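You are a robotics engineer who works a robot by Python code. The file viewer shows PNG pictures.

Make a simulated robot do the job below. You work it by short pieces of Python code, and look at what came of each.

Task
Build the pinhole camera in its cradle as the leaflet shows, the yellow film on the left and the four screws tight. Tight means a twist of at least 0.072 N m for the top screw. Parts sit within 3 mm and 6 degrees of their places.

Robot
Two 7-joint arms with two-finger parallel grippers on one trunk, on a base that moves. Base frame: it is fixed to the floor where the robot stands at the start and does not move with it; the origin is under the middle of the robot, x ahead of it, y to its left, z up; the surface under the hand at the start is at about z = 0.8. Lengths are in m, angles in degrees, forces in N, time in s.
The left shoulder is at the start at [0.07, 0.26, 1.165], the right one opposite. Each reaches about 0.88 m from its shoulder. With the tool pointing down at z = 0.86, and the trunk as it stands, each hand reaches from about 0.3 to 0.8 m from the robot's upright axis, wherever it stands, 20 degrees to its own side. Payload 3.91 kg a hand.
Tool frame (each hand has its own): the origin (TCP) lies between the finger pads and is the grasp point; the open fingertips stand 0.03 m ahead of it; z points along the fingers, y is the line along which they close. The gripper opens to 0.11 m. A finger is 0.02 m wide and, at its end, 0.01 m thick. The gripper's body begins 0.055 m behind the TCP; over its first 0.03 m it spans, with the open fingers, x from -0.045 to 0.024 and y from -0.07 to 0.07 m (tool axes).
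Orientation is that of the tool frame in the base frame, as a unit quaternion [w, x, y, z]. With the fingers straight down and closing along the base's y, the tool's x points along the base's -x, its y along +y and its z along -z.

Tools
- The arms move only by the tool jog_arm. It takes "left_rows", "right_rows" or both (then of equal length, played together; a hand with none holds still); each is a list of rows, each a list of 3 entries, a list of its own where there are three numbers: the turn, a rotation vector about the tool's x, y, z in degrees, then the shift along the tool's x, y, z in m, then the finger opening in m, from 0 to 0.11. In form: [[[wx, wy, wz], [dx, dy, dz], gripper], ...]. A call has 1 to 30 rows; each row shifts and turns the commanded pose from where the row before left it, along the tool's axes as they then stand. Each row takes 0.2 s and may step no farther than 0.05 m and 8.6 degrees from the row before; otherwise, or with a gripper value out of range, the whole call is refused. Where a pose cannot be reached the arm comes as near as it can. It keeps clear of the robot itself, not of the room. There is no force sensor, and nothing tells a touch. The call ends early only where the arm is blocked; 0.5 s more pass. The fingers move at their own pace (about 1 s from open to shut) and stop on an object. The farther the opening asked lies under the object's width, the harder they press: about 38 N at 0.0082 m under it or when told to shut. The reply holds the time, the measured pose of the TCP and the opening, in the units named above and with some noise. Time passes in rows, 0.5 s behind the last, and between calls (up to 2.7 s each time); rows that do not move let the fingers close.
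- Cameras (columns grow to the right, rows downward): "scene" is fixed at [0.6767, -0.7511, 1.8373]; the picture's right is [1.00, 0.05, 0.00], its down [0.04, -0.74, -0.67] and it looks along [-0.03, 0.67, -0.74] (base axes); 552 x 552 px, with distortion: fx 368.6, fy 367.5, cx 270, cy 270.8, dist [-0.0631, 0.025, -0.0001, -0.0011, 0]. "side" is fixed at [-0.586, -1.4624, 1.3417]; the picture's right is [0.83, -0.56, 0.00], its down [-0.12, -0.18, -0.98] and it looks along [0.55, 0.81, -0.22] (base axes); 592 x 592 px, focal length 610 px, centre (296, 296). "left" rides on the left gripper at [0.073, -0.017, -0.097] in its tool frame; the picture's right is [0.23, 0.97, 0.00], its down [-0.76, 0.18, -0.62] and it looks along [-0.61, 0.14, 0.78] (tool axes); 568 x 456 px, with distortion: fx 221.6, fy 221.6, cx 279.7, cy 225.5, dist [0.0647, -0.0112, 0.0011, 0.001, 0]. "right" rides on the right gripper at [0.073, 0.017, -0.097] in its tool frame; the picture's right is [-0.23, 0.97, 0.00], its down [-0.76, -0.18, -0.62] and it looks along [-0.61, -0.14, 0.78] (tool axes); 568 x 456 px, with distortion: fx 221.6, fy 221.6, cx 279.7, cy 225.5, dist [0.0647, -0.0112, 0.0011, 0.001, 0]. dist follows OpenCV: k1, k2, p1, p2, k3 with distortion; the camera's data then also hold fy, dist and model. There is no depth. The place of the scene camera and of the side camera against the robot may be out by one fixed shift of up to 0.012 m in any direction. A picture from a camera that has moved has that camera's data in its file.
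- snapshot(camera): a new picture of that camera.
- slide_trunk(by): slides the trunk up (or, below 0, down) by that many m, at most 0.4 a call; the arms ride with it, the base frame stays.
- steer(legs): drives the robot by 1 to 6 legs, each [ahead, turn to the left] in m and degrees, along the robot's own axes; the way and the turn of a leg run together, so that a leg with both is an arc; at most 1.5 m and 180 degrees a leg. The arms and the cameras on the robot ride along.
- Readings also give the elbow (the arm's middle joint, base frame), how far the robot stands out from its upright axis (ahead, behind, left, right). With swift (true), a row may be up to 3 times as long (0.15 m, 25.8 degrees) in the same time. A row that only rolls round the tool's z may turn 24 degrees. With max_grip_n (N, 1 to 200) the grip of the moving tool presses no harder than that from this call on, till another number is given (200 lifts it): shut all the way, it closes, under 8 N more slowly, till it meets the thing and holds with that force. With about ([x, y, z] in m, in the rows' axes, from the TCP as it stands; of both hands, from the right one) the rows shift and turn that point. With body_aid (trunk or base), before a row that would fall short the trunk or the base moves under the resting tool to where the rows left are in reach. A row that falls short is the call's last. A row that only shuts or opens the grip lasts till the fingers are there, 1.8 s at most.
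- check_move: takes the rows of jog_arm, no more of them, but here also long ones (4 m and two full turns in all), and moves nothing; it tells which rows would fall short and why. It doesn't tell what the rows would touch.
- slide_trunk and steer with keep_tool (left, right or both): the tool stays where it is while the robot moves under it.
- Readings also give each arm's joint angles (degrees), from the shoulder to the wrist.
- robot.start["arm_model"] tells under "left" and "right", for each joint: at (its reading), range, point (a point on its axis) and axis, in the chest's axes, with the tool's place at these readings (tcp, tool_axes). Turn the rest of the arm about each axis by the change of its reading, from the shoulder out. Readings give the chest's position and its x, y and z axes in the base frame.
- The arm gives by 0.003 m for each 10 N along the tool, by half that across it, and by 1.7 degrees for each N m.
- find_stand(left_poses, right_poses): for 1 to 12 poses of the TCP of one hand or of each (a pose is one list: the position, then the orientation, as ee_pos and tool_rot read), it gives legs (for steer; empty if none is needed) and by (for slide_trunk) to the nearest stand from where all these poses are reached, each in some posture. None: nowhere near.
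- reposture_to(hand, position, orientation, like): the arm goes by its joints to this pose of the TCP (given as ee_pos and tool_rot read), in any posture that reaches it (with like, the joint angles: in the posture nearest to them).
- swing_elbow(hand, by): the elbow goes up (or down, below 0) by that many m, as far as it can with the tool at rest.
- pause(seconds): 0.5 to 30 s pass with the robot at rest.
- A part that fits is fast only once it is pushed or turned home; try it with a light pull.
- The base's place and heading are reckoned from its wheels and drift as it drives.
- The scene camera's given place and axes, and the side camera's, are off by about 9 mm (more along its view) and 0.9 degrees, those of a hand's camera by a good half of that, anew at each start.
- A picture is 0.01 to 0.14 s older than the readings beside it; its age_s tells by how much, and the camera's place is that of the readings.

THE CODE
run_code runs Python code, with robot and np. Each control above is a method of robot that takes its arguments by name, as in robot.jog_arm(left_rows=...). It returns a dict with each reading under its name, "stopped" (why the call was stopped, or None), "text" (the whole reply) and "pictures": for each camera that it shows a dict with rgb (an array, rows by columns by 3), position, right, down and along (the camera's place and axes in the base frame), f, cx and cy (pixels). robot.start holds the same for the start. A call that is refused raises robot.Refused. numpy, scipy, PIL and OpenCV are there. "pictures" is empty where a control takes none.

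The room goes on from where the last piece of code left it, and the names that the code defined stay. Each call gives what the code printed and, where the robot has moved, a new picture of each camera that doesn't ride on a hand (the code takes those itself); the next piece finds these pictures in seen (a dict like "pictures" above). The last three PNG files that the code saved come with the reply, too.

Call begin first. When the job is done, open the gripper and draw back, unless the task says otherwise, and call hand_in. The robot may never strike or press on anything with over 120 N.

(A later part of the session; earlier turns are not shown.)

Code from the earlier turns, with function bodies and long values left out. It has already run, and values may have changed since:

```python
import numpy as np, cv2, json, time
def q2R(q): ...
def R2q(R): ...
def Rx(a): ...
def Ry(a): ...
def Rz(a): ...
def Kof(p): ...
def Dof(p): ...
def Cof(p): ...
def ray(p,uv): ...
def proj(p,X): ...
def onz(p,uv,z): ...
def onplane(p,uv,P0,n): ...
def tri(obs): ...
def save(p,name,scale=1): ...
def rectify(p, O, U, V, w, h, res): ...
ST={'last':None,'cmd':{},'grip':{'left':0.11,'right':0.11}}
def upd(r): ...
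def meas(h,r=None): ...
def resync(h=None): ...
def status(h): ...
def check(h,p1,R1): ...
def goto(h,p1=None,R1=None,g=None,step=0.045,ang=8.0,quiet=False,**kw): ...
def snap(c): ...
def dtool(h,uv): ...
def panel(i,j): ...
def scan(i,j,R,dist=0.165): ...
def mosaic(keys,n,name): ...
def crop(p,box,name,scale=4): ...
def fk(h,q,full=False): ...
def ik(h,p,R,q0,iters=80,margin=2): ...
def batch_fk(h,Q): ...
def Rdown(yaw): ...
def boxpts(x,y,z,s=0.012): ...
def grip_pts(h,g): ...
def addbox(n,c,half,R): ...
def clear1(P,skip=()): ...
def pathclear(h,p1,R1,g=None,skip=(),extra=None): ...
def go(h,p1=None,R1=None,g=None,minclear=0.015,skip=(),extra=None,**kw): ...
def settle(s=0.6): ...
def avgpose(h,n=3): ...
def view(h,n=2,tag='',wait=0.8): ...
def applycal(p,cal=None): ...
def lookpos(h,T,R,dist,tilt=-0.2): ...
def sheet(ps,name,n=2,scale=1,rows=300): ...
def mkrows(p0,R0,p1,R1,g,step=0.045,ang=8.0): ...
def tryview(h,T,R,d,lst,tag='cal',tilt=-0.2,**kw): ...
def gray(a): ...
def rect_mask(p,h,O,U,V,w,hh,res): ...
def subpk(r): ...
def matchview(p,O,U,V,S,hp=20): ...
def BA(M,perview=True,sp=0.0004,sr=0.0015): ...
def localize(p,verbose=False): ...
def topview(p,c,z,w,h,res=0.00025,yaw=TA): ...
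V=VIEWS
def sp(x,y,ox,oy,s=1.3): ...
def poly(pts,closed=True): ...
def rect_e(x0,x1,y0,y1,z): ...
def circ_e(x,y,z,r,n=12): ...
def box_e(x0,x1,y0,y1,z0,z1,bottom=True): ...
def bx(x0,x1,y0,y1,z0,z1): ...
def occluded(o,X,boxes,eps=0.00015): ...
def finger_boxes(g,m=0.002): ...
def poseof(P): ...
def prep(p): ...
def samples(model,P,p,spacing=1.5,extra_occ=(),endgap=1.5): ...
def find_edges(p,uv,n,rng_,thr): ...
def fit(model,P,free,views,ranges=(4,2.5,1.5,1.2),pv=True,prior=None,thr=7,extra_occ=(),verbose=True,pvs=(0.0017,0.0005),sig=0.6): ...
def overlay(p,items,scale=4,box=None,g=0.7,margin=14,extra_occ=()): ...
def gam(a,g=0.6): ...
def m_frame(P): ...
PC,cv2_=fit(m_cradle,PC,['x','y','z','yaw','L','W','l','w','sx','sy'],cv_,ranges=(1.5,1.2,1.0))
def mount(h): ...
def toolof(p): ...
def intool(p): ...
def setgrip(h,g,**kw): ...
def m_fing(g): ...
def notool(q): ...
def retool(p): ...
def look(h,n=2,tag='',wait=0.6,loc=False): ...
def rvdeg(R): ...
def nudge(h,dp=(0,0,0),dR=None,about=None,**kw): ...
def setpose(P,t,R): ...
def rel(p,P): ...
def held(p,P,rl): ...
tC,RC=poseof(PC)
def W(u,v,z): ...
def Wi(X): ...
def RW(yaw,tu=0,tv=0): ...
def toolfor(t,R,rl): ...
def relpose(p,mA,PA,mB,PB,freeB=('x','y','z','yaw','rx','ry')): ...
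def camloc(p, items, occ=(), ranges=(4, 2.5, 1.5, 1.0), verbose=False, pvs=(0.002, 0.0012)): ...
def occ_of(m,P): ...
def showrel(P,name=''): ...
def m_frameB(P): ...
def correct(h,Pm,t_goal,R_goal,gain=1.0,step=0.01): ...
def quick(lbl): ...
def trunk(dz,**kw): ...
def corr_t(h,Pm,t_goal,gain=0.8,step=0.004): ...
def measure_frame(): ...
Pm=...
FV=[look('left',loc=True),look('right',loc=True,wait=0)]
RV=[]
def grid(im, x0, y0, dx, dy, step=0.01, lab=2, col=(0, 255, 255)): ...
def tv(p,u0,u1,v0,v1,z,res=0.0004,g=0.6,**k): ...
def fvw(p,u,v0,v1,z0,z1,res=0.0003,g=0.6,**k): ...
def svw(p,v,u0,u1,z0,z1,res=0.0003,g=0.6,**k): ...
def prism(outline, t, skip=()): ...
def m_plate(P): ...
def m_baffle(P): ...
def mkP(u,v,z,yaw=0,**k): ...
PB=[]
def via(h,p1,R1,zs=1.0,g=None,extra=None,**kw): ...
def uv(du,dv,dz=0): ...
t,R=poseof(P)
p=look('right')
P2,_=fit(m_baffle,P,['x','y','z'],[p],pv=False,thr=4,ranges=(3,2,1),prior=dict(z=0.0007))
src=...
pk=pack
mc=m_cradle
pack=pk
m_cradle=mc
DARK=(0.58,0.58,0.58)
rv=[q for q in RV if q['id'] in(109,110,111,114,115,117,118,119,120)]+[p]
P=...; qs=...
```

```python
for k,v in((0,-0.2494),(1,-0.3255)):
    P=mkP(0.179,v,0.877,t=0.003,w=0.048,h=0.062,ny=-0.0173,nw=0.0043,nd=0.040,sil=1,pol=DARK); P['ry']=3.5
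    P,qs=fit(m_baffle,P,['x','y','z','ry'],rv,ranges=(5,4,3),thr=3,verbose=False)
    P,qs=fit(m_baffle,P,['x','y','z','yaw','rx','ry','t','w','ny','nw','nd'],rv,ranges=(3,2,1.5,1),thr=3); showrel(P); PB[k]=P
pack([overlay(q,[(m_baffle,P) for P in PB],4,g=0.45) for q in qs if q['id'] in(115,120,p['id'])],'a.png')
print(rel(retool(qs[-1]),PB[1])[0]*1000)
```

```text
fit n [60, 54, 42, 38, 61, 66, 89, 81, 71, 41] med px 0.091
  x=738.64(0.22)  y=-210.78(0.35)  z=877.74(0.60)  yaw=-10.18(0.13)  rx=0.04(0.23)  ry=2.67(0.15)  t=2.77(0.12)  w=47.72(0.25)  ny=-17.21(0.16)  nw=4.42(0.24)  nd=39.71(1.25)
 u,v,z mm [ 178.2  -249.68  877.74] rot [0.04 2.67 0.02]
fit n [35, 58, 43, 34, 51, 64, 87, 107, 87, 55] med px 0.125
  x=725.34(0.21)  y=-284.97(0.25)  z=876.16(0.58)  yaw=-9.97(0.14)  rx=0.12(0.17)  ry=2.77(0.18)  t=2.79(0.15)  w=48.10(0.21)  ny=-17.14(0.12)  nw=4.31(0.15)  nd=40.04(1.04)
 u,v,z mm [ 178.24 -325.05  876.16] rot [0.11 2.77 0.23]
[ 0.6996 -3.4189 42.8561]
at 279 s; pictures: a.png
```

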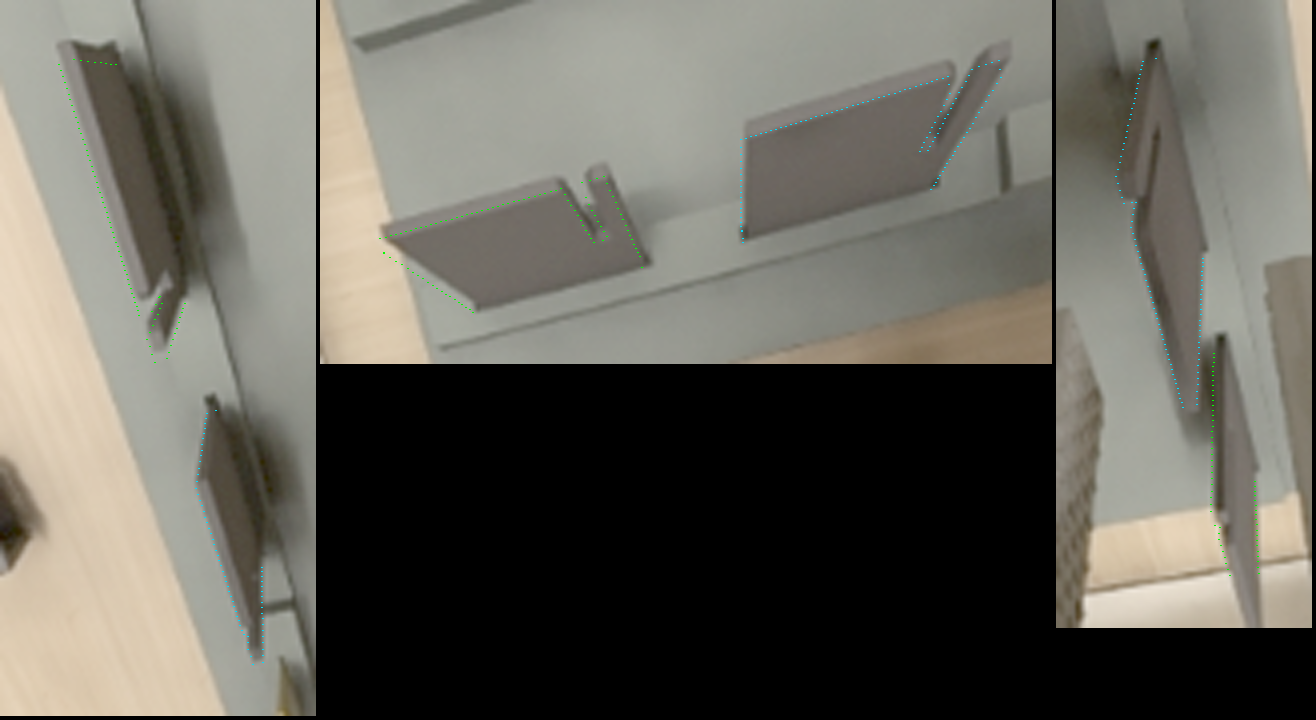

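```python
for q in qs:
    o=V[q['id']]; a=applycal(dict(o)); tp,Rp=toolof(a); tq,Rq=toolof(q)
    print(q['id'],o.get('nloc'),'pic-cmd',((tp-o['cmd'][0])@RC*1000).round(1),'fit-pic',((tq-tp)@RC*1000).round(1),rvdeg(Rq@Rp.T).round(2))
nudge('right',uv(0.0003,-0.0005,-0.030),step=0.01)
setgrip('right',0.012); print(setgrip('right',0.0,max_grip_n=30))
p=look('right')
nudge('right',(0,0,0.02),step=0.005); nudge('right',(0,0,0.07),step=0.03)
p2=look('right'); status('right')
pack([gam(cv2.resize(q['rgb'][40:260,200:400],None,fx=3.5,fy=3.5,interpolation=cv2.INTER_CUBIC),0.5) for q in(p,p2)],'a.png')
```

```text
109 0 pic-cmd [-2.3  2.4 -4.6] fit-pic [0.  0.6 0.1] [ 0.07 -0.02  0.02]
110 0 pic-cmd [-1.5  1.5 -2.8] fit-pic [-1.2  0.3  0.2] [0.06 0.13 0.02]
111 0 pic-cmd [-1.6  1.7 -2.3] fit-pic [ 1.4  0.2 -0. ] [-0.01 -0.14 -0.11]
114 0 pic-cmd [-0.4 -0.4 -3.6] fit-pic [ 1.1 -0.1  0.1] [-0.03 -0.11  0.  ]
115 0 pic-cmd [ 0.8  3.1 -1.4] fit-pic [ 0.3 -0.5  0.2] [-0.08 -0.03  0.02]
117 0 pic-cmd [ 1.   2.2 -0.8] fit-pic [-0.7 -1.  -0.1] [-0.1   0.1   0.07]
118 0 pic-cmd [-0.5  0.5 -0.7] fit-pic [-0.3  0.4  0.5] [ 0.04  0.05 -0.03]
119 0 pic-cmd [ 0.4  0.7 -1.5] fit-pic [ 0.7  1.1 -0.6] [ 0.09 -0.11 -0.06]
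120 0 pic-cmd [ 1.6  0.9 -2.6] fit-pic [-0.4 -0.9  0.3] [-0.1   0.06 -0.05]
125 None pic-cmd [ 0.3  1.1 -0.4] fit-pic [-0.8 -0.3 -0.4] [-0.04  0.05  0.02]
0.002
right t 286.1 pos [ 0.7226 -0.2828  0.9788] err mm [-0.   2.3 -1. ] rot err [0.09 0.07 0.13] open 0.002 J [99.7, 57.1, -112.8, 109.9, -74.4, 0.1, 72.0] stop None
at 286 s; pictures: scene, side, a.png
```

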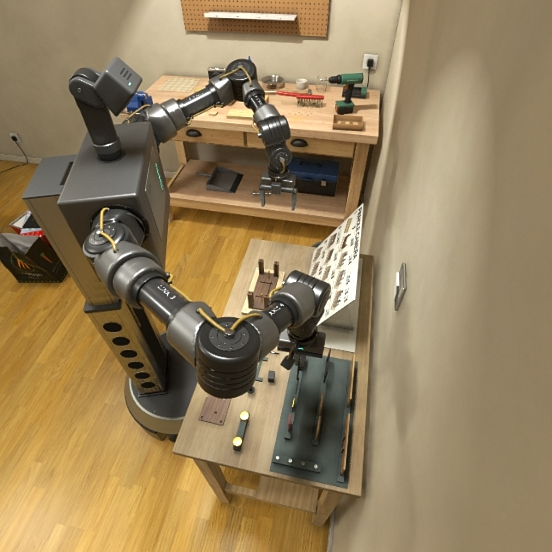

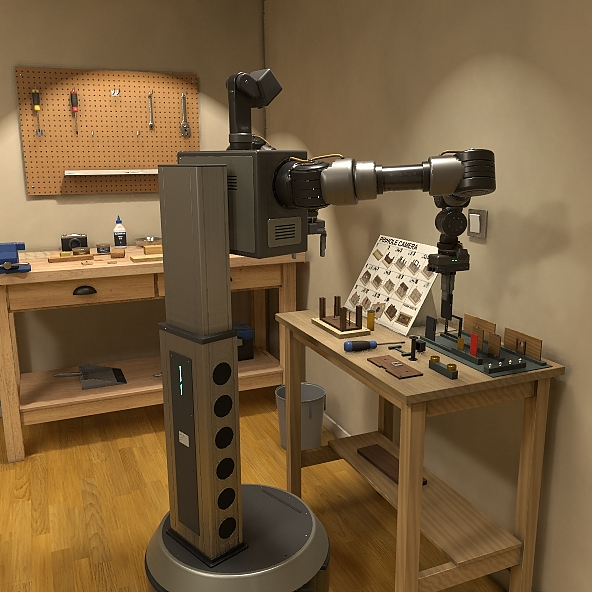

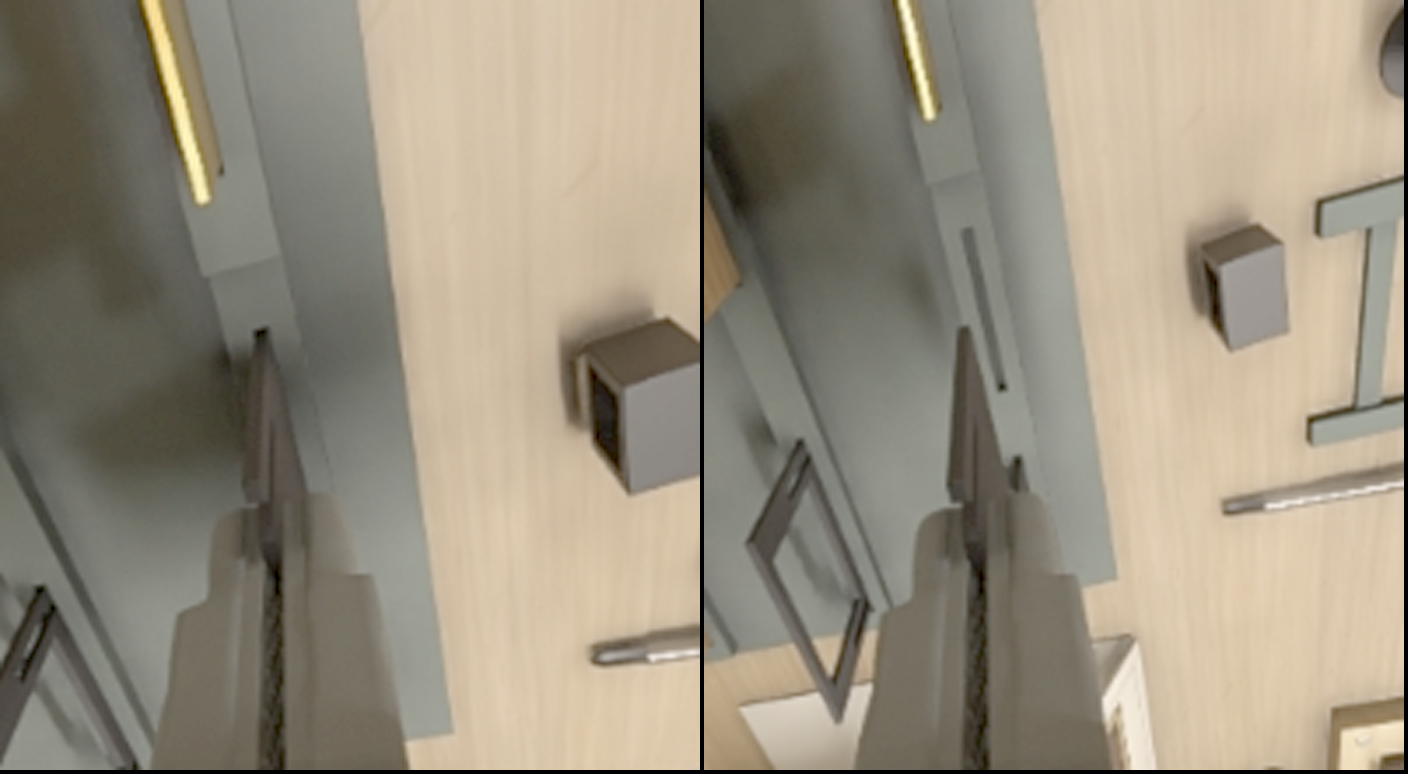

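```python
Robs=RW(90,-56); pos=lookpos('left',W(0,0.0,0.835),Robs,0.26); print(Wi(pos))
go('left',W(0,0.22,1.02),RW(180,-20),quiet=True)
go('left',W(0,0.2,0.98),Robs,quiet=True)
go('left',pos,Robs)
o=look('left',loc=True); FV.append(o)
PFr=dict(Pm)
qs=[camloc(p,[(m_cradle,PC)],[occ_of(m_frame,PFr)]) for p in FV]
PFr,qs=fit(m_frame,PFr,['x','y','z','yaw','rx','ry','L','W','s','by','mx','b0','b1','sw','hp'],qs,pv=False,ranges=(2,1.5,1),extra_occ=[occ_of(m_cradle,PC)]); showrel(PFr)
pack([overlay(qs[-1],[(m_frame,PFr)],4,margin=40)],'a.png')
```

```text
[-0.0068  0.1431  0.9049]
left t 293.1 pos [0.6288 0.2079 0.9038] err mm [ 2.7 -0.7 -1.1] rot err [ 0.12 -0.23  0.12] open 0.0998 J [81.9, 33.4, -122.4, 94.6, -14.9, 32.4, -132.0] stop None
fit n [432, 702, 783] med px 0.139
  x=607.78(0.05)  y=65.80(0.05)  z=803.67(0.06)  yaw=-10.32(0.02)  rx=0.04(0.03)  ry=-0.01(0.05)  L=168.29(0.11)  W=72.73(0.06)  s=15.91(0.04)  by=33.46(0.06)  mx=17.21(0.08)  b0=-24.75(0.34)  b1=24.71(0.35)  sw=3.60(0.09)  hp=84.91(0.09)
 u,v,z mm [  0.44  -0.63 803.67] rot [ 0.04 -0.01 -0.13]
at 294 s; pictures: scene, side, a.png
```

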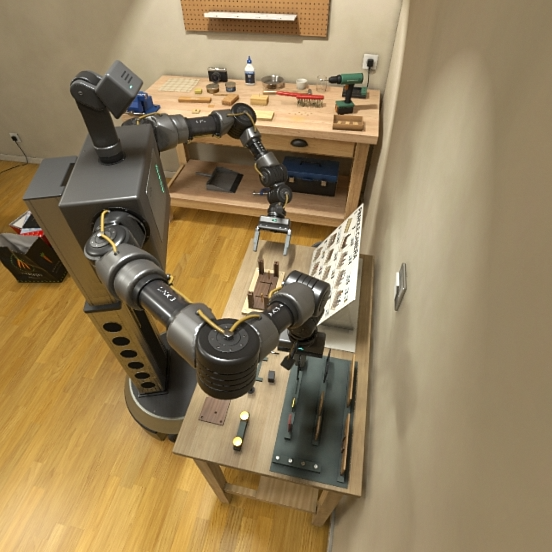

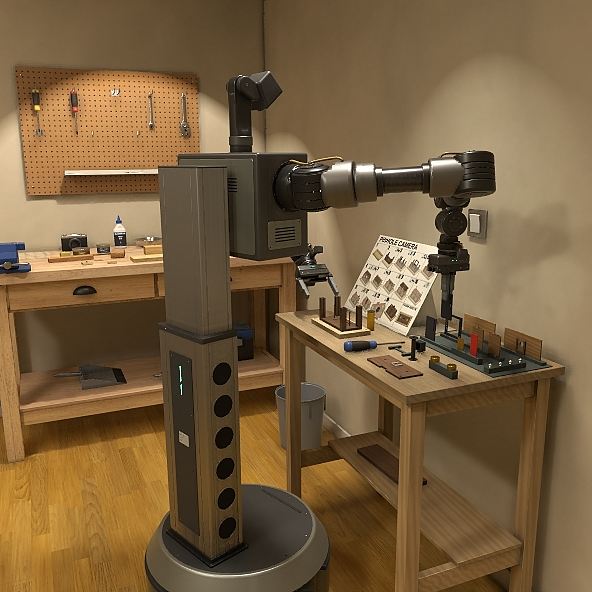

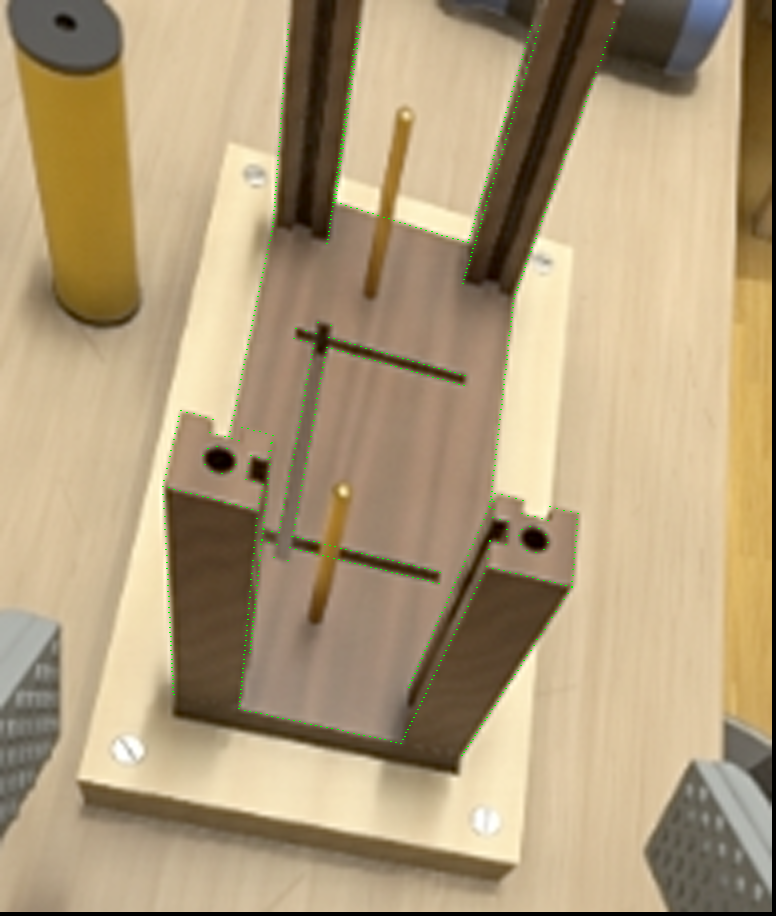

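```python
PFr['rx']=0; PFr['ry']=0
tF,RF=poseof(PFr); ZF=PFr['z']+PFr['hf']; ZP=PFr['z']+PFr['hp']; print(ZF,ZP)
def Fw(u,v,z): return np.array([tF[0],tF[1],0])+RF@np.array([u,v,0])+np.array([0,0,z])
def Fi(X): return (np.array(X)-np.array([tF[0],tF[1],0]))@RF
def showF(P,name='',Rg=None):
    t,R=poseof(P); Rg=RF if Rg is None else Rg; print(name,'F u,v,z mm',(Fi(t)*1000).round(2),'rot',(rvdeg(R@Rg.T)@RF).round(2))
rlB=(np.array([0.0002,0,0.013]),RW(90).T@RC)
Pp=dict(PB[1],h=0.074,bot=1,t=0.0028,w=0.048)
Rg=RF@Rz(90)
tt,Rt=toolfor(Fw(0,-PFr['by'],ZF+0.074+0.015),Rg,rlB)
ex=boxpts((-.002,.002),(-.024,.024),(-.075,0))@rlB[1].T+rlB[0]
go('right',W(0.1,-0.28,1.0),quiet=True,extra=ex)
go('right',[tt[0],tt[1],1.0],Rt,quiet=True,extra=ex)
go('right',tt,Rt,skip=('frame',),extra=ex,step=0.02)
a=look('right'); b=look('left',wait=0)
Ph=held(a,Pp,rlB)
def gocc(p): return (p['tcp'],p['R'],finger_boxes(p['open']))
qa=camloc(a,[(m_frame,PFr)],[occ_of(m_baffle,Ph)],verbose=True); qb=camloc(b,[(m_frame,PFr)],[occ_of(m_baffle,Ph),gocc(qa)],verbose=True)
Ph=held(qa,Pp,rlB); showF(Ph,'pred',Rg)
pack([overlay(qa,[(m_frame,PFr),(m_baffle,Ph)],4,box=(170,40,400,260)),overlay(qb,[(m_frame,PFr),(m_baffle,Ph)],4,box=(200,0,340,200))],'a.png')
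```

```text
0.8195701389910277 0.8885824295252813
right t 299.1 pos [0.6022 0.0352 0.9192] err mm [ 0.6  2.3 -2.4] rot err [ 0.26  0.32 -0.  ] open 0.002 J [92.9, 7.6, -114.0, 115.4, -66.9, -7.2, 36.3] stop None
fit n [876] med px 0.153
  
fit n [635] med px 0.14
  
pred F u,v,z mm [  0.35 -32.61 904.63] rot [ 0.11  0.3  -0.02]
at 300 s; pictures: scene, side, a.png
```

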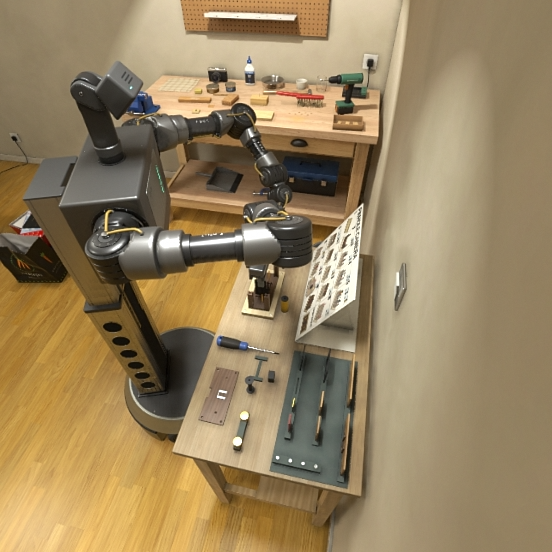

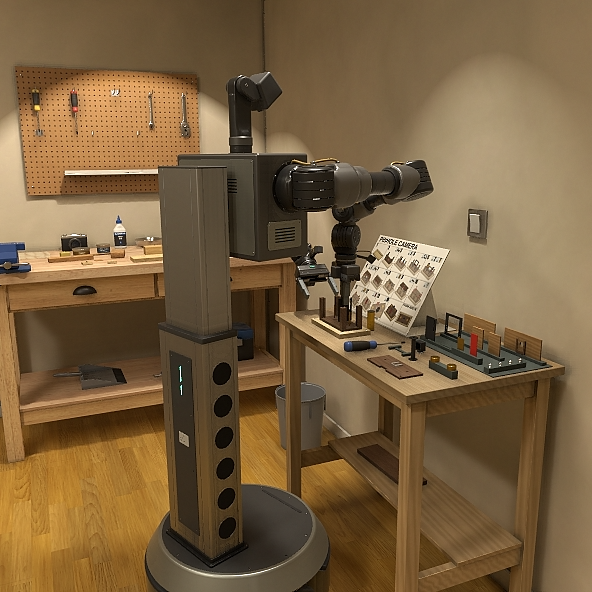

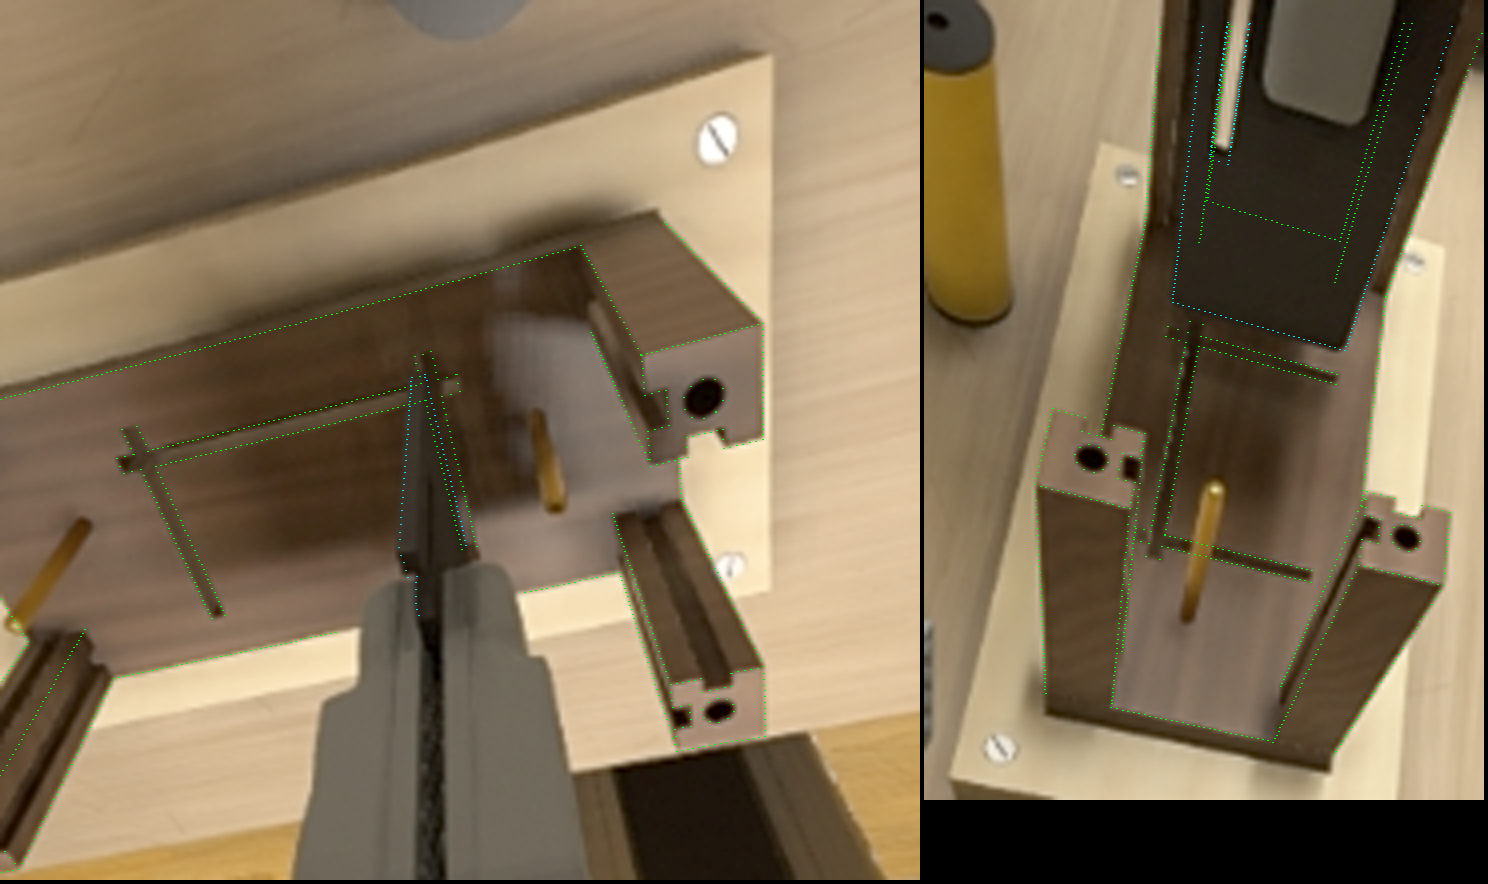

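```python
lib6=r'''
def to_tool(q,tcp,R):
    o=dict(q); o['position']=R.T@(q['position']-tcp); o['right'],o['down'],o['along']=(R.T@Cof(q)).T
    o['tcp'],o['R']=R.T@(q['tcp']-tcp),R.T@q['R']; return o
def from_tool(q,tcp,R):
    o=dict(q); o['position']=R@q['position']+tcp; o['right'],o['down'],o['along']=(R@Cof(q)).T
    o['tcp'],o['R']=R@q['tcp']+tcp,R@q['R']; return o
def reown(p,q): return from_tool(to_tool(p,p['tcp'],p['R']),q['tcp'],q['R'])
REFS=[]   # (model,P) fixed things used to localize a camera
OCCS=[]   # (model,P) things that only hide
def locview(p,occ=(),verbose=False,ranges=(4,2.5,1.5,1.0)):
    return camloc(p,REFS,list(occ)+[occ_of(m,P) for m,P in OCCS],verbose=verbose,ranges=ranges)
class Job:
    def __init__(s,h,model,P,rl,Rg): s.h=h; s.model=model; s.P=P; s.rl=rl; s.Rg=Rg; s.off=None
    def pose(s,q): return held(q,s.P,s.rl)
    def meas(s,show=True,name=''):
        a=look(s.h,wait=0.5)
        if s.off is not None:
            # start from commanded pose plus the last offset
            pc,Rc=ST['cmd'][s.h]; t0=0.5*(pc+s.off[0])+0.5*a['tcp'] if not getattr(s,'press',0) else a['tcp']
            a=from_tool(to_tool(a,a['tcp'],a['R']),t0,a['R'])
        q=locview(a,[occ_of(s.model,s.pose(a))]); s.q=q; s.Pm=s.pose(q)
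        pc,Rc=ST['cmd'][s.h]; s.off=(q['tcp']-pc,)
        s.t,s.R=poseof(s.Pm); s.e=Fi(s.t+s.R@getattr(s,'pt',np.zeros(3))); s.r=rvdeg(s.R@s.Rg.T)@RF
        if show: print(name,'pt',(s.e*1000).round(2),'rot',s.r.round(2),'vis-cmd',(s.off[0]@RF*1000).round(2))
        return s.e
    def move(s,goal,gain=0.8,rot=False,step=0.004):
        d=np.array(goal)-s.e; d[:2]*=gain
        dR=s.Rg@s.R.T if rot else None
        nudge(s.h,RF@d,dR,about=Fw(*s.e)-s.off[0],step=step)
    def align(s,goal,tol=(0.0003,0.0003),n=6,rtol=0.35):
        for k in range(n):
            d=s.e-np.array(goal); rot=np.abs(s.r).max()>rtol
            if abs(d[0])<tol[0] and abs(d[1])<tol[1] and abs(d[2])<0.0008 and not rot: return True
            s.move(goal,0.85 if k else 1.0,rot); s.meas()
        return False
    def observe(s,free=None,scale=4,extra=(),name='a.png',prior=None,thr=4,ranges=(3,2,1.2),margin=25):
        o='left' if s.h=='right' else 'right'; b=look(o,wait=0)
        qb=locview(b,[occ_of(s.model,s.Pm),gocc(s.q)]); s.qb=qb
        if free:
            vs=[s.q,qb]+[reown(x,s.q) for x in extra]
            oc=[gocc(s.q)]+[occ_of(m,P) for m,P in REFS+OCCS]
            P,_=fit(s.model,s.Pm,free,vs,pv=False,extra_occ=oc,prior=prior,thr=thr,ranges=ranges)
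            s.P=P; s.Pm=P; s.rl=rel(s.q,P); s.t,s.R=poseof(P); s.e=Fi(s.t+s.R@getattr(s,'pt',np.zeros(3))); s.r=rvdeg(s.R@s.Rg.T)@RF
            print('refit pt',(s.e*1000).round(2),'rot',s.r.round(2),'in tool',(s.rl[0]*1000).round(2))
        if name: pack([overlay(x,[(s.model,s.Pm)],scale,margin=margin,g=0.55) for x in(s.q,qb)],name)
'''
open('lib6.py','w').write(lib6); exec(lib6)
REFS[:]=[(m_frame,PFr)]
J=Job('right',m_baffle,Pp,rlB,Rg); J.meas()
J.observe(['x','y','z','yaw','rx','ry','h','nd','w'],extra=[p2],prior=dict(x=0.001,y=0.0005,z=0.001,yaw=0.3,rx=0.5,ry=0.3,w=0.0005))
```

```text
pt [  0.32 -32.65 904.64] rot [ 0.11  0.31 -0.01] vis-cmd [ 0.39  0.79 -3.93]
fit n [30, 200, 63] med px 0.226
  x=601.87(0.14)  y=34.13(0.14)  z=905.06(0.72)  yaw=79.77(0.21)  rx=-0.45(0.17)  ry=0.03(0.11)  h=75.14(0.75)  nd=39.98(10.00)  w=48.45(0.19)
refit pt [ -0.14 -32.22 905.06] rot [-0.03 -0.45  0.1 ] in tool [-0.26 -0.43 12.58]
at 300 s; pictures: scene, side, a.png
```

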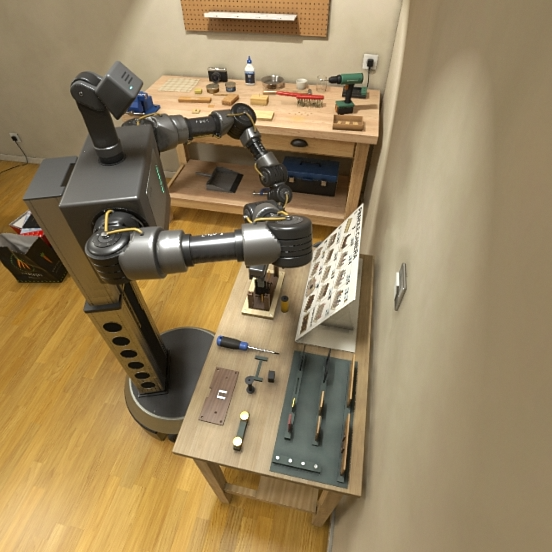

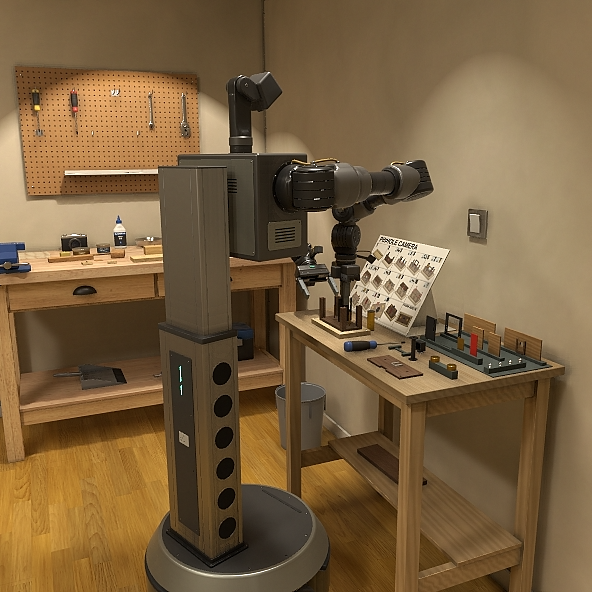

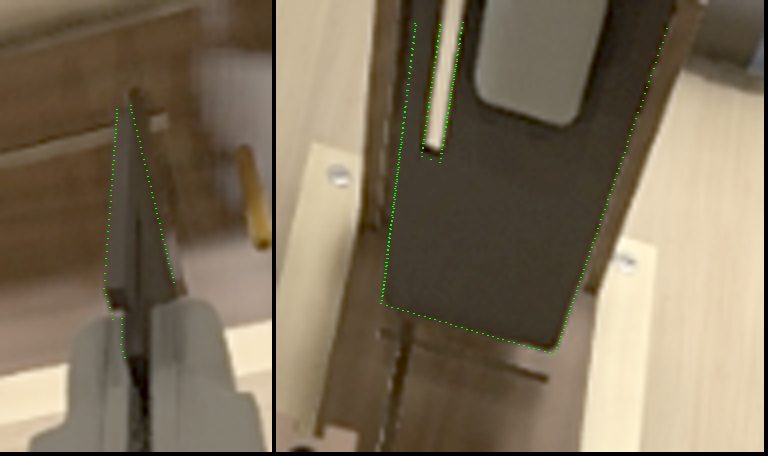

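```python
J.pt=np.array([0,0,-J.P['h']]); J.meas()
goal=np.array([0,-PFr['by'],ZF+0.0025])
print(J.align(goal))
J.observe(['x','y','z','yaw','rx','ry'],extra=[p2],prior=dict(x=0.0005,y=0.0005,z=0.001,yaw=0.3,rx=0.5,ry=0.3),scale=6,ranges=(2,1.2))
```

```text
pt [  0.5  -32.24 829.94] rot [-0.03 -0.46  0.1 ] vis-cmd [ 0.43  0.8  -3.91]
 pt [ -0.24 -33.69 822.66] rot [-0.04 -0.45  0.1 ] vis-cmd [-0.5   0.64 -3.32]
 pt [ -0.35 -33.45 822.37] rot [-0.15  0.02  0.08] vis-cmd [-0.79  0.91 -3.02]
 pt [  0.39 -34.06 821.78] rot [-0.15  0.04  0.09] vis-cmd [-0.32  0.31 -3.31]
 pt [  0.27 -32.94 821.6 ] rot [-0.15  0.03  0.09] vis-cmd [-0.12  0.91 -3.79]
 pt [  0.66 -33.76 822.49] rot [-0.14  0.02  0.08] vis-cmd [ 0.48  0.51 -3.37]
 pt [ -0.42 -32.91 822.28] rot [-0.16  0.03  0.1 ] vis-cmd [-0.03  1.14 -3.16]
False
fit n [42, 247, 63] med px 0.229
  x=601.78(0.10)  y=33.57(0.12)  z=897.33(0.20)  yaw=79.81(0.22)  rx=-0.00(0.15)  ry=0.16(0.10)
refit pt [ -0.12 -32.99 822.2 ] rot [-0.16 -0.    0.14] in tool [ 0.   -0.35 12.66]
at 307 s; pictures: scene, side, a.png
```

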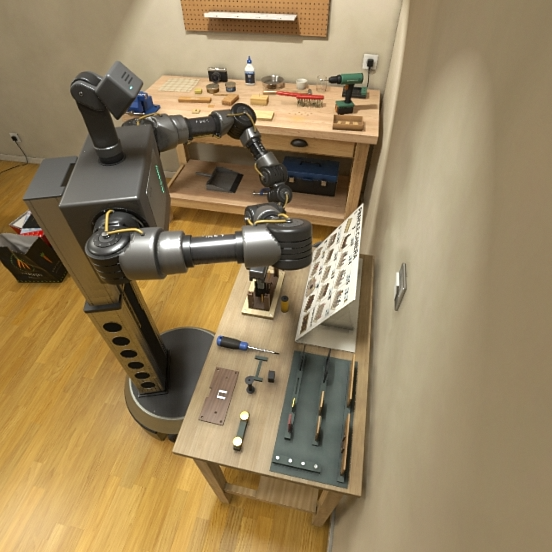

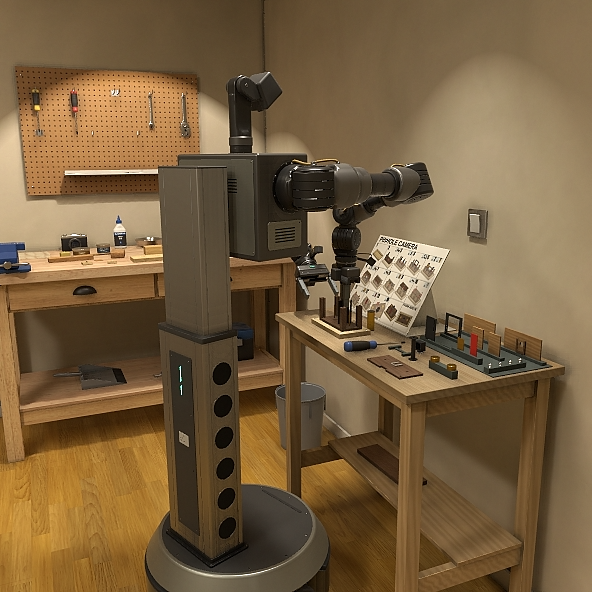

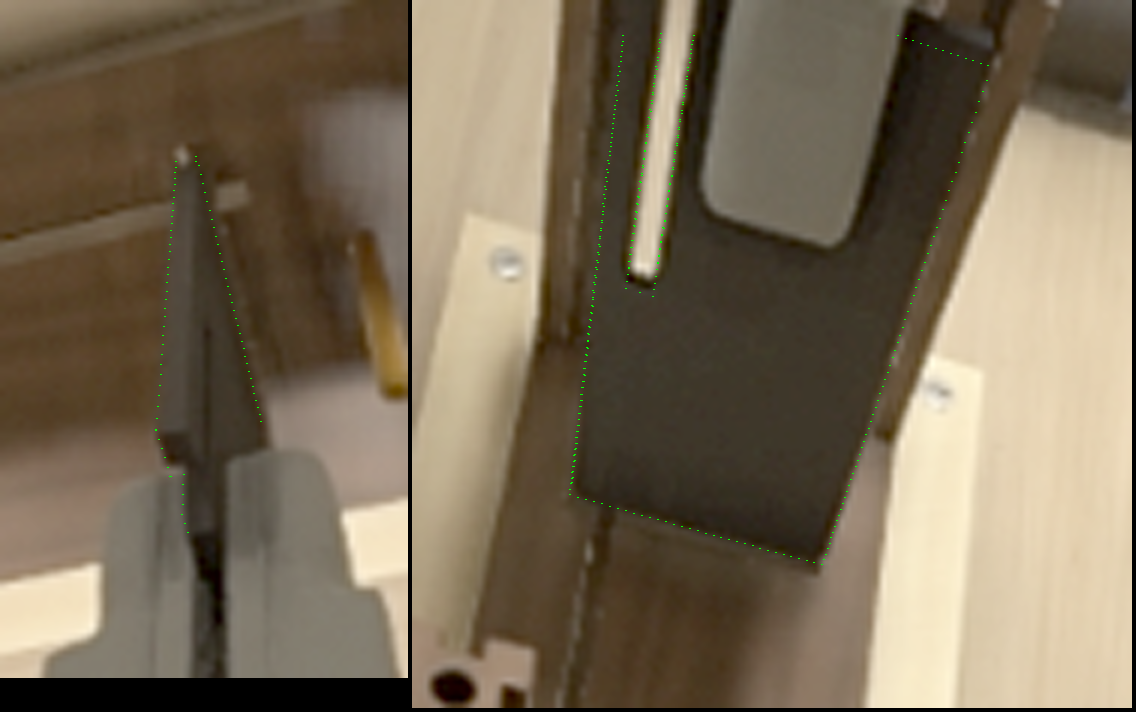

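```python
lib7=r'''
def _meas_hist(s,**k):
    e=Job._meas0(s,**k); s.hist=getattr(s,'hist',[]); s.hist.append(s.off[0]@RF); return e
def freeoff(s,n=4): s.o0=np.mean(s.hist[-n:],0); return s.o0
def cmd_to(s,goal,step=0.004):
    # command so that the point would be at goal if free
    pc,Rc=ST['cmd'][s.h]; cur=s.e-s.off[0]@RF+s.o0
    nudge(s.h,RF@(np.array(goal)-cur),step=step)
def press(s): return float((s.off[0]@RF)[2]-s.o0[2])
def wiggle(s,amp=(0.0008,0.0008),n=8,turns=1):
    p0,R0=ST['cmd'][s.h]; rows=[]; prev=np.zeros(3)
    for k in list(range(n*turns))+[None]:
        d=np.zeros(3) if k is None else RF@np.array([amp[0]*np.cos(2*np.pi*k/n),amp[1]*np.sin(2*np.pi*k/n),0])
        rows.append([[0,0,0],[float(x) for x in R0.T@(d-prev)],ST['grip'][s.h]]); prev=d
    r=upd(robot.jog_arm(**{s.h+'_rows':rows}))
    if r['stopped']: print(r['text']); raise RuntimeError('stopped')
def lower(s,guv,z_to,dz=0.002,tries=3,amp=(0.0009,0.0009),pmax=0.0013,seat=None):
    t=0; zc=s.e[2]
    while s.e[2]>z_to+0.0006:
        zc=max(min(zc,s.e[2])-dz,s.e[2]-dz-0.0005,z_to-0.0005)
        cmd_to(s,[guv[0],guv[1],zc]); s.meas(show=False); pr=press(s)
        print('  z cmd %.1f'%(zc*1000),'pt',(s.e*1000).round(2),'rot',s.r.round(2),'press %.2f'%(pr*1000))
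        while pr>pmax:
            if seat is not None and s.e[2]<seat: return 'seated'
            if t>=tries: return 'blocked'
            t+=1; wiggle(s,np.array(amp)*(1+0.4*(t-1))); s.meas(show=False); pr=press(s)
            print('  wiggle','pt',(s.e*1000).round(2),'rot',s.r.round(2),'press %.2f'%(pr*1000))
    return 'reached'
def center(s,goal,n=4,tol=0.00035):
    for k in range(n):
        rot=np.abs(s.r).max()>0.35
        if rot: s.move(goal,1.0,True,step=0.01); s.hist=[]; s.meas(); continue
        if k>0 and np.abs(s.e-goal)[:2].max()<tol and abs(s.e[2]-goal[2])<0.001 and len(s.hist)>=2: break
        far=np.linalg.norm(s.e-goal)>0.005
        freeoff(s,3); cmd_to(s,goal,step=0.01)
        if far: s.hist=[]
        s.meas()
    freeoff(s,3)
'''
open('lib7.py','w').write(lib7); exec(lib7)
Job._meas0=Job.meas; Job.meas=_meas_hist
J.o0=np.array([-0.0002,0.0008,-0.0033]); J.hist=[]
print(lower(J,(0,-PFr['by']),ZF-0.006,seat=ZF-0.003))
J.observe(scale=5)
```

```text
z cmd 820.2 pt [  0.09 -32.78 820.56] rot [-0.12 -0.    0.11] press 0.36
  z cmd 818.2 pt [  0.21 -33.05 818.35] rot [-0.24  0.01  0.09] press 0.16
  z cmd 816.2 pt [  0.19 -33.12 816.1 ] rot [-0.22 -0.02  0.11] press -0.10
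  z cmd 814.1 pt [  0.25 -33.2  813.86] rot [-0.13  0.01  0.09] press -0.23
reached
at 311 s; pictures: scene, side, a.png
```

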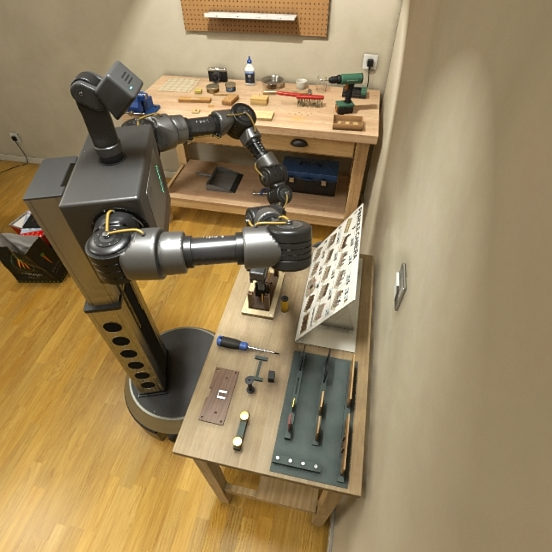

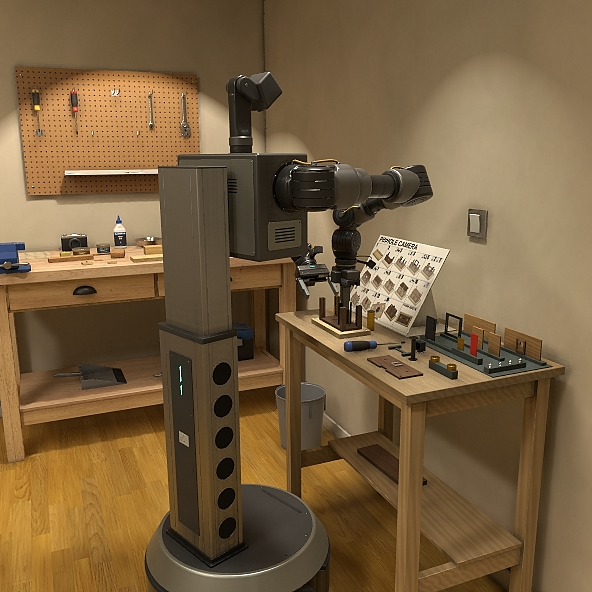

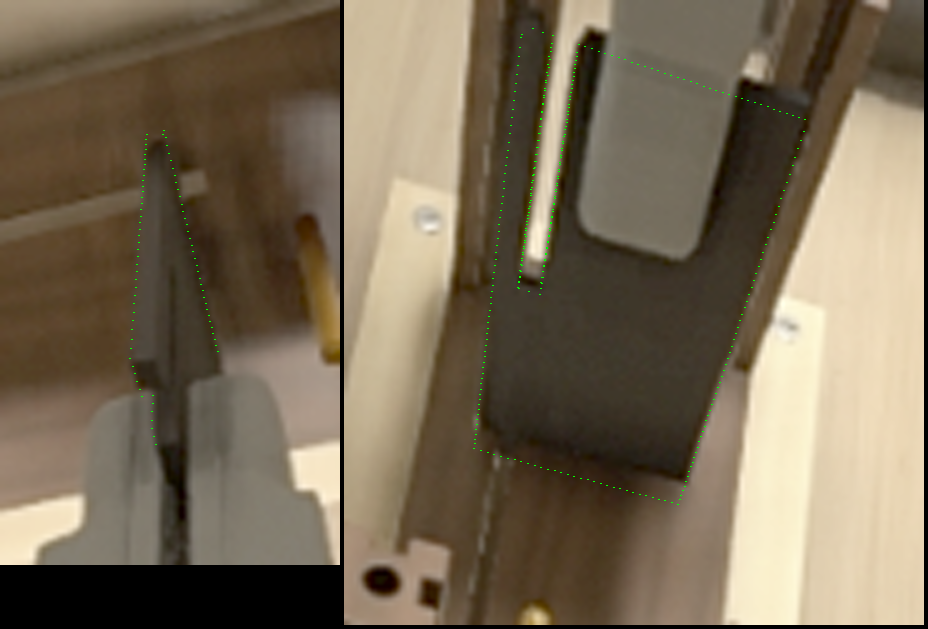

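```python
print(lower(J,(0.0001,-0.0333),ZF-0.014,seat=ZF-0.003))
P=dict(J.Pm); P['z']+=0.0025; P['h']+=0.0025; P['nd']=0.038; P['bot']=0; P['h']-=0.012
J.observe(name=None)
P,_=fit(m_baffle,P,['x','y','z','rx','ry','nd','ny','nw'],[J.q,J.qb],pv=False,extra_occ=[gocc(J.q),occ_of(m_frame,PFr)],thr=3,ranges=(2,1.5,1)); showF(P,Rg=Rg)
pack([overlay(x,[(m_baffle,P)],5,g=0.5) for x in(J.q,J.qb)],'a.png')
```

```text
z cmd 811.9 pt [  0.64 -33.86 811.71] rot [-0.09  0.    0.11] press -0.15
  z cmd 809.7 pt [ -0.14 -33.85 809.79] rot [-0.09 -0.04  0.09] press 0.08
  z cmd 807.7 pt [ -0.07 -33.88 809.74] rot [ 0.01 -0.12  0.11] press 2.03
seated
fit n [16, 226] med px 0.092
  x=601.50(0.15)  y=32.23(0.17)  z=887.44(0.40)  rx=-0.17(0.19)  ry=-0.16(0.29)  nd=39.87(0.72)  ny=-17.19(0.11)  nw=3.58(0.12)
 F u,v,z mm [ -0.17 -34.15 887.44] rot [ 0.16 -0.17  0.11]
at 314 s; pictures: scene, side, a.png
```

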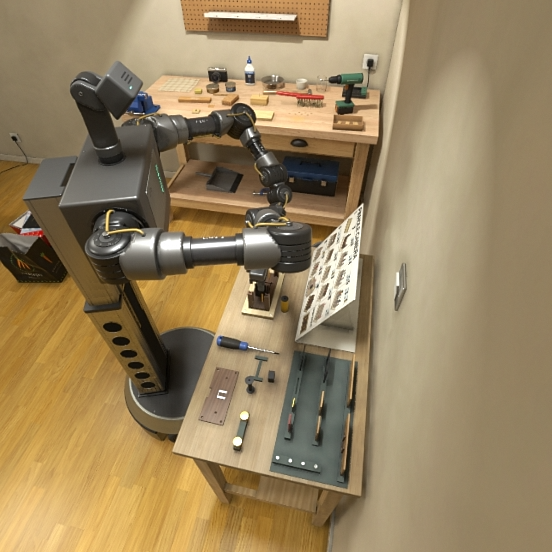

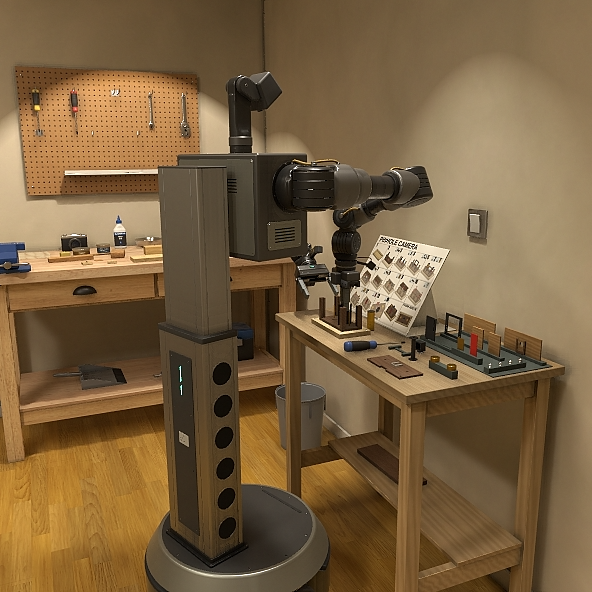

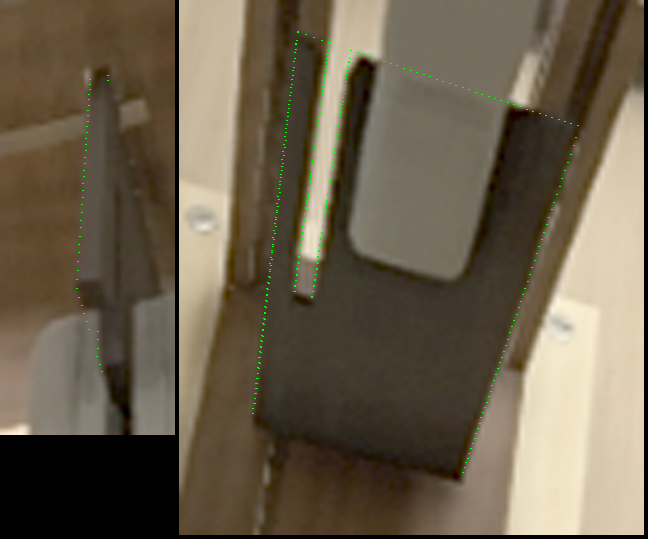

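```python
PBs=dict(P); HB=0.0777
cmd_to(J,[0,-0.0337,0.8095]); J.meas()
setgrip('right',0.014); settle(0.5)
nudge('right',(0,0,0.035),step=0.01)
a=look('right'); b=look('left',wait=0)
qa=locview(a,[occ_of(m_baffle,PBs)]); qb=locview(b,[occ_of(m_baffle,PBs),gocc(qa)])
P,_=fit(m_baffle,PBs,['x','y','rx','ry'],[qa,qb],pv=False,extra_occ=[gocc(qa),occ_of(m_frame,PFr)],thr=3,ranges=(3,2,1.5,1)); showF(P,Rg=Rg)
pack([overlay(x,[(m_baffle,P)],5,g=0.5,margin=25) for x in(qa,qb)],'a.png')
```

```text
pt [ -0.01 -33.89 809.74] rot [ 0.07 -0.07  0.12] vis-cmd [-0.13  0.52 -3.06]
fit n [43, 257] med px 0.126
  x=601.45(0.08)  y=32.65(0.07)  rx=-0.18(0.16)  ry=0.08(0.27)
 F u,v,z mm [ -0.29 -33.74 887.44] rot [-0.08 -0.18  0.11]
at 318 s; pictures: scene, side, a.png
```

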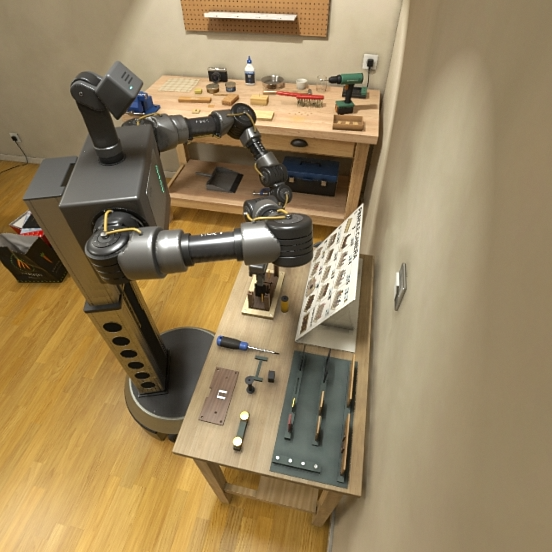

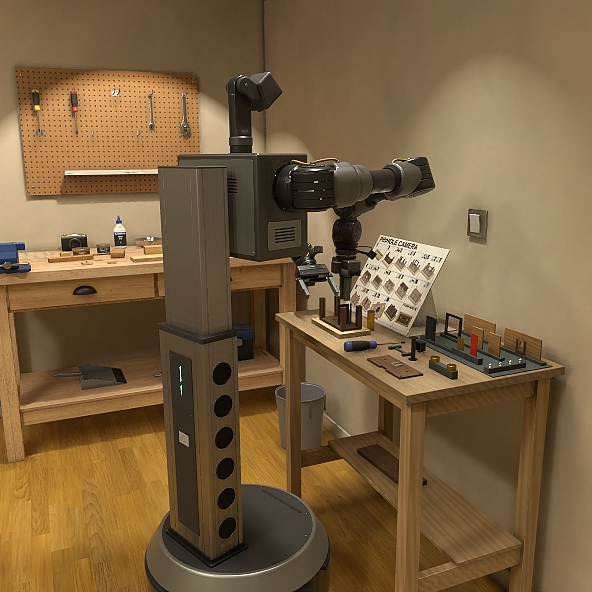

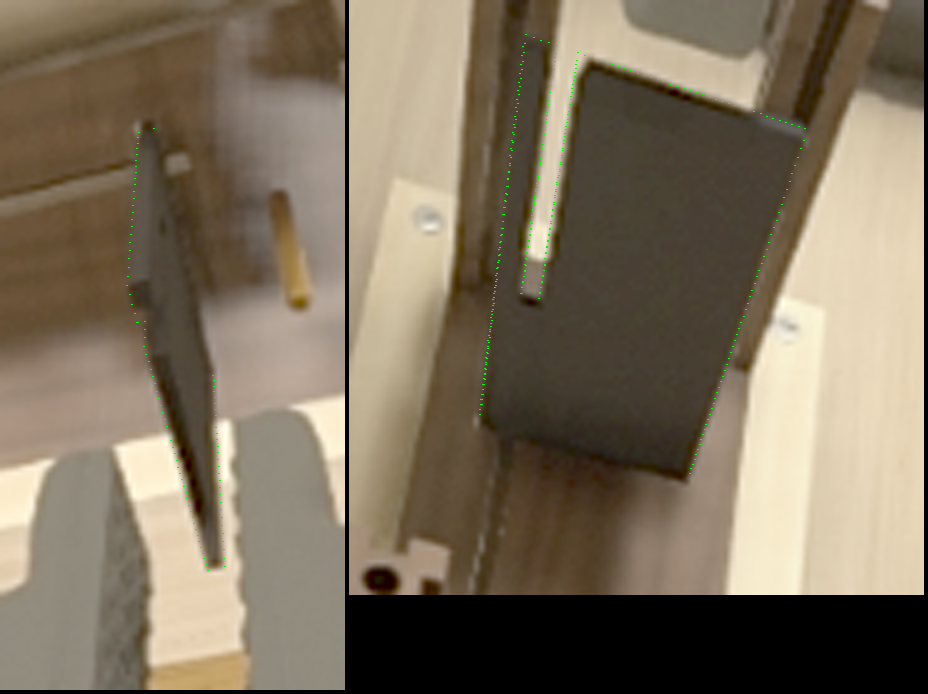

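```python
B_R=dict(P); OCCS[:]=[(m_baffle,B_R)]
addbox('rack',W(0.25,-0.385,0.838),[0.105,0.185,0.043],RC)
P=mkP(0.1785,-0.2495,0.8795,t=0.0028,w=0.0484,h=0.066,ny=-0.0172,nw=0.0038,nd=0.040,sil=1,pol=DARK); P['ry']=2.7
via('right',W(0.175,-0.2495,0.923),RW(90),0.98,g=0.03,minclear=0.005)
p=look('right'); P2,_=fit(m_baffle,P,['x','y','z','ry'],[p],pv=False,thr=3,ranges=(4,3,2,1),prior=dict(z=0.001,ry=0.5))
t,R=poseof(P2); print('top in tool',rel(p,P2)[0]*1000,'foot',p['R'].T@(t+R@[0,0,-0.072]-p['tcp'])*1000)
pack([overlay(p,[(m_baffle,P2)],4,g=0.45,box=(200,40,400,260))],'a.png')
```

```text
fit n [74] med px 0.121
  x=737.10(0.24)  y=-212.71(0.60)  z=879.19(0.87)  ry=2.74(0.23)
top in tool [ 4.0616 -2.9757 40.6434] foot [  4.2669  -0.1315 112.5869]
at 323 s; pictures: scene, side, a.png
```

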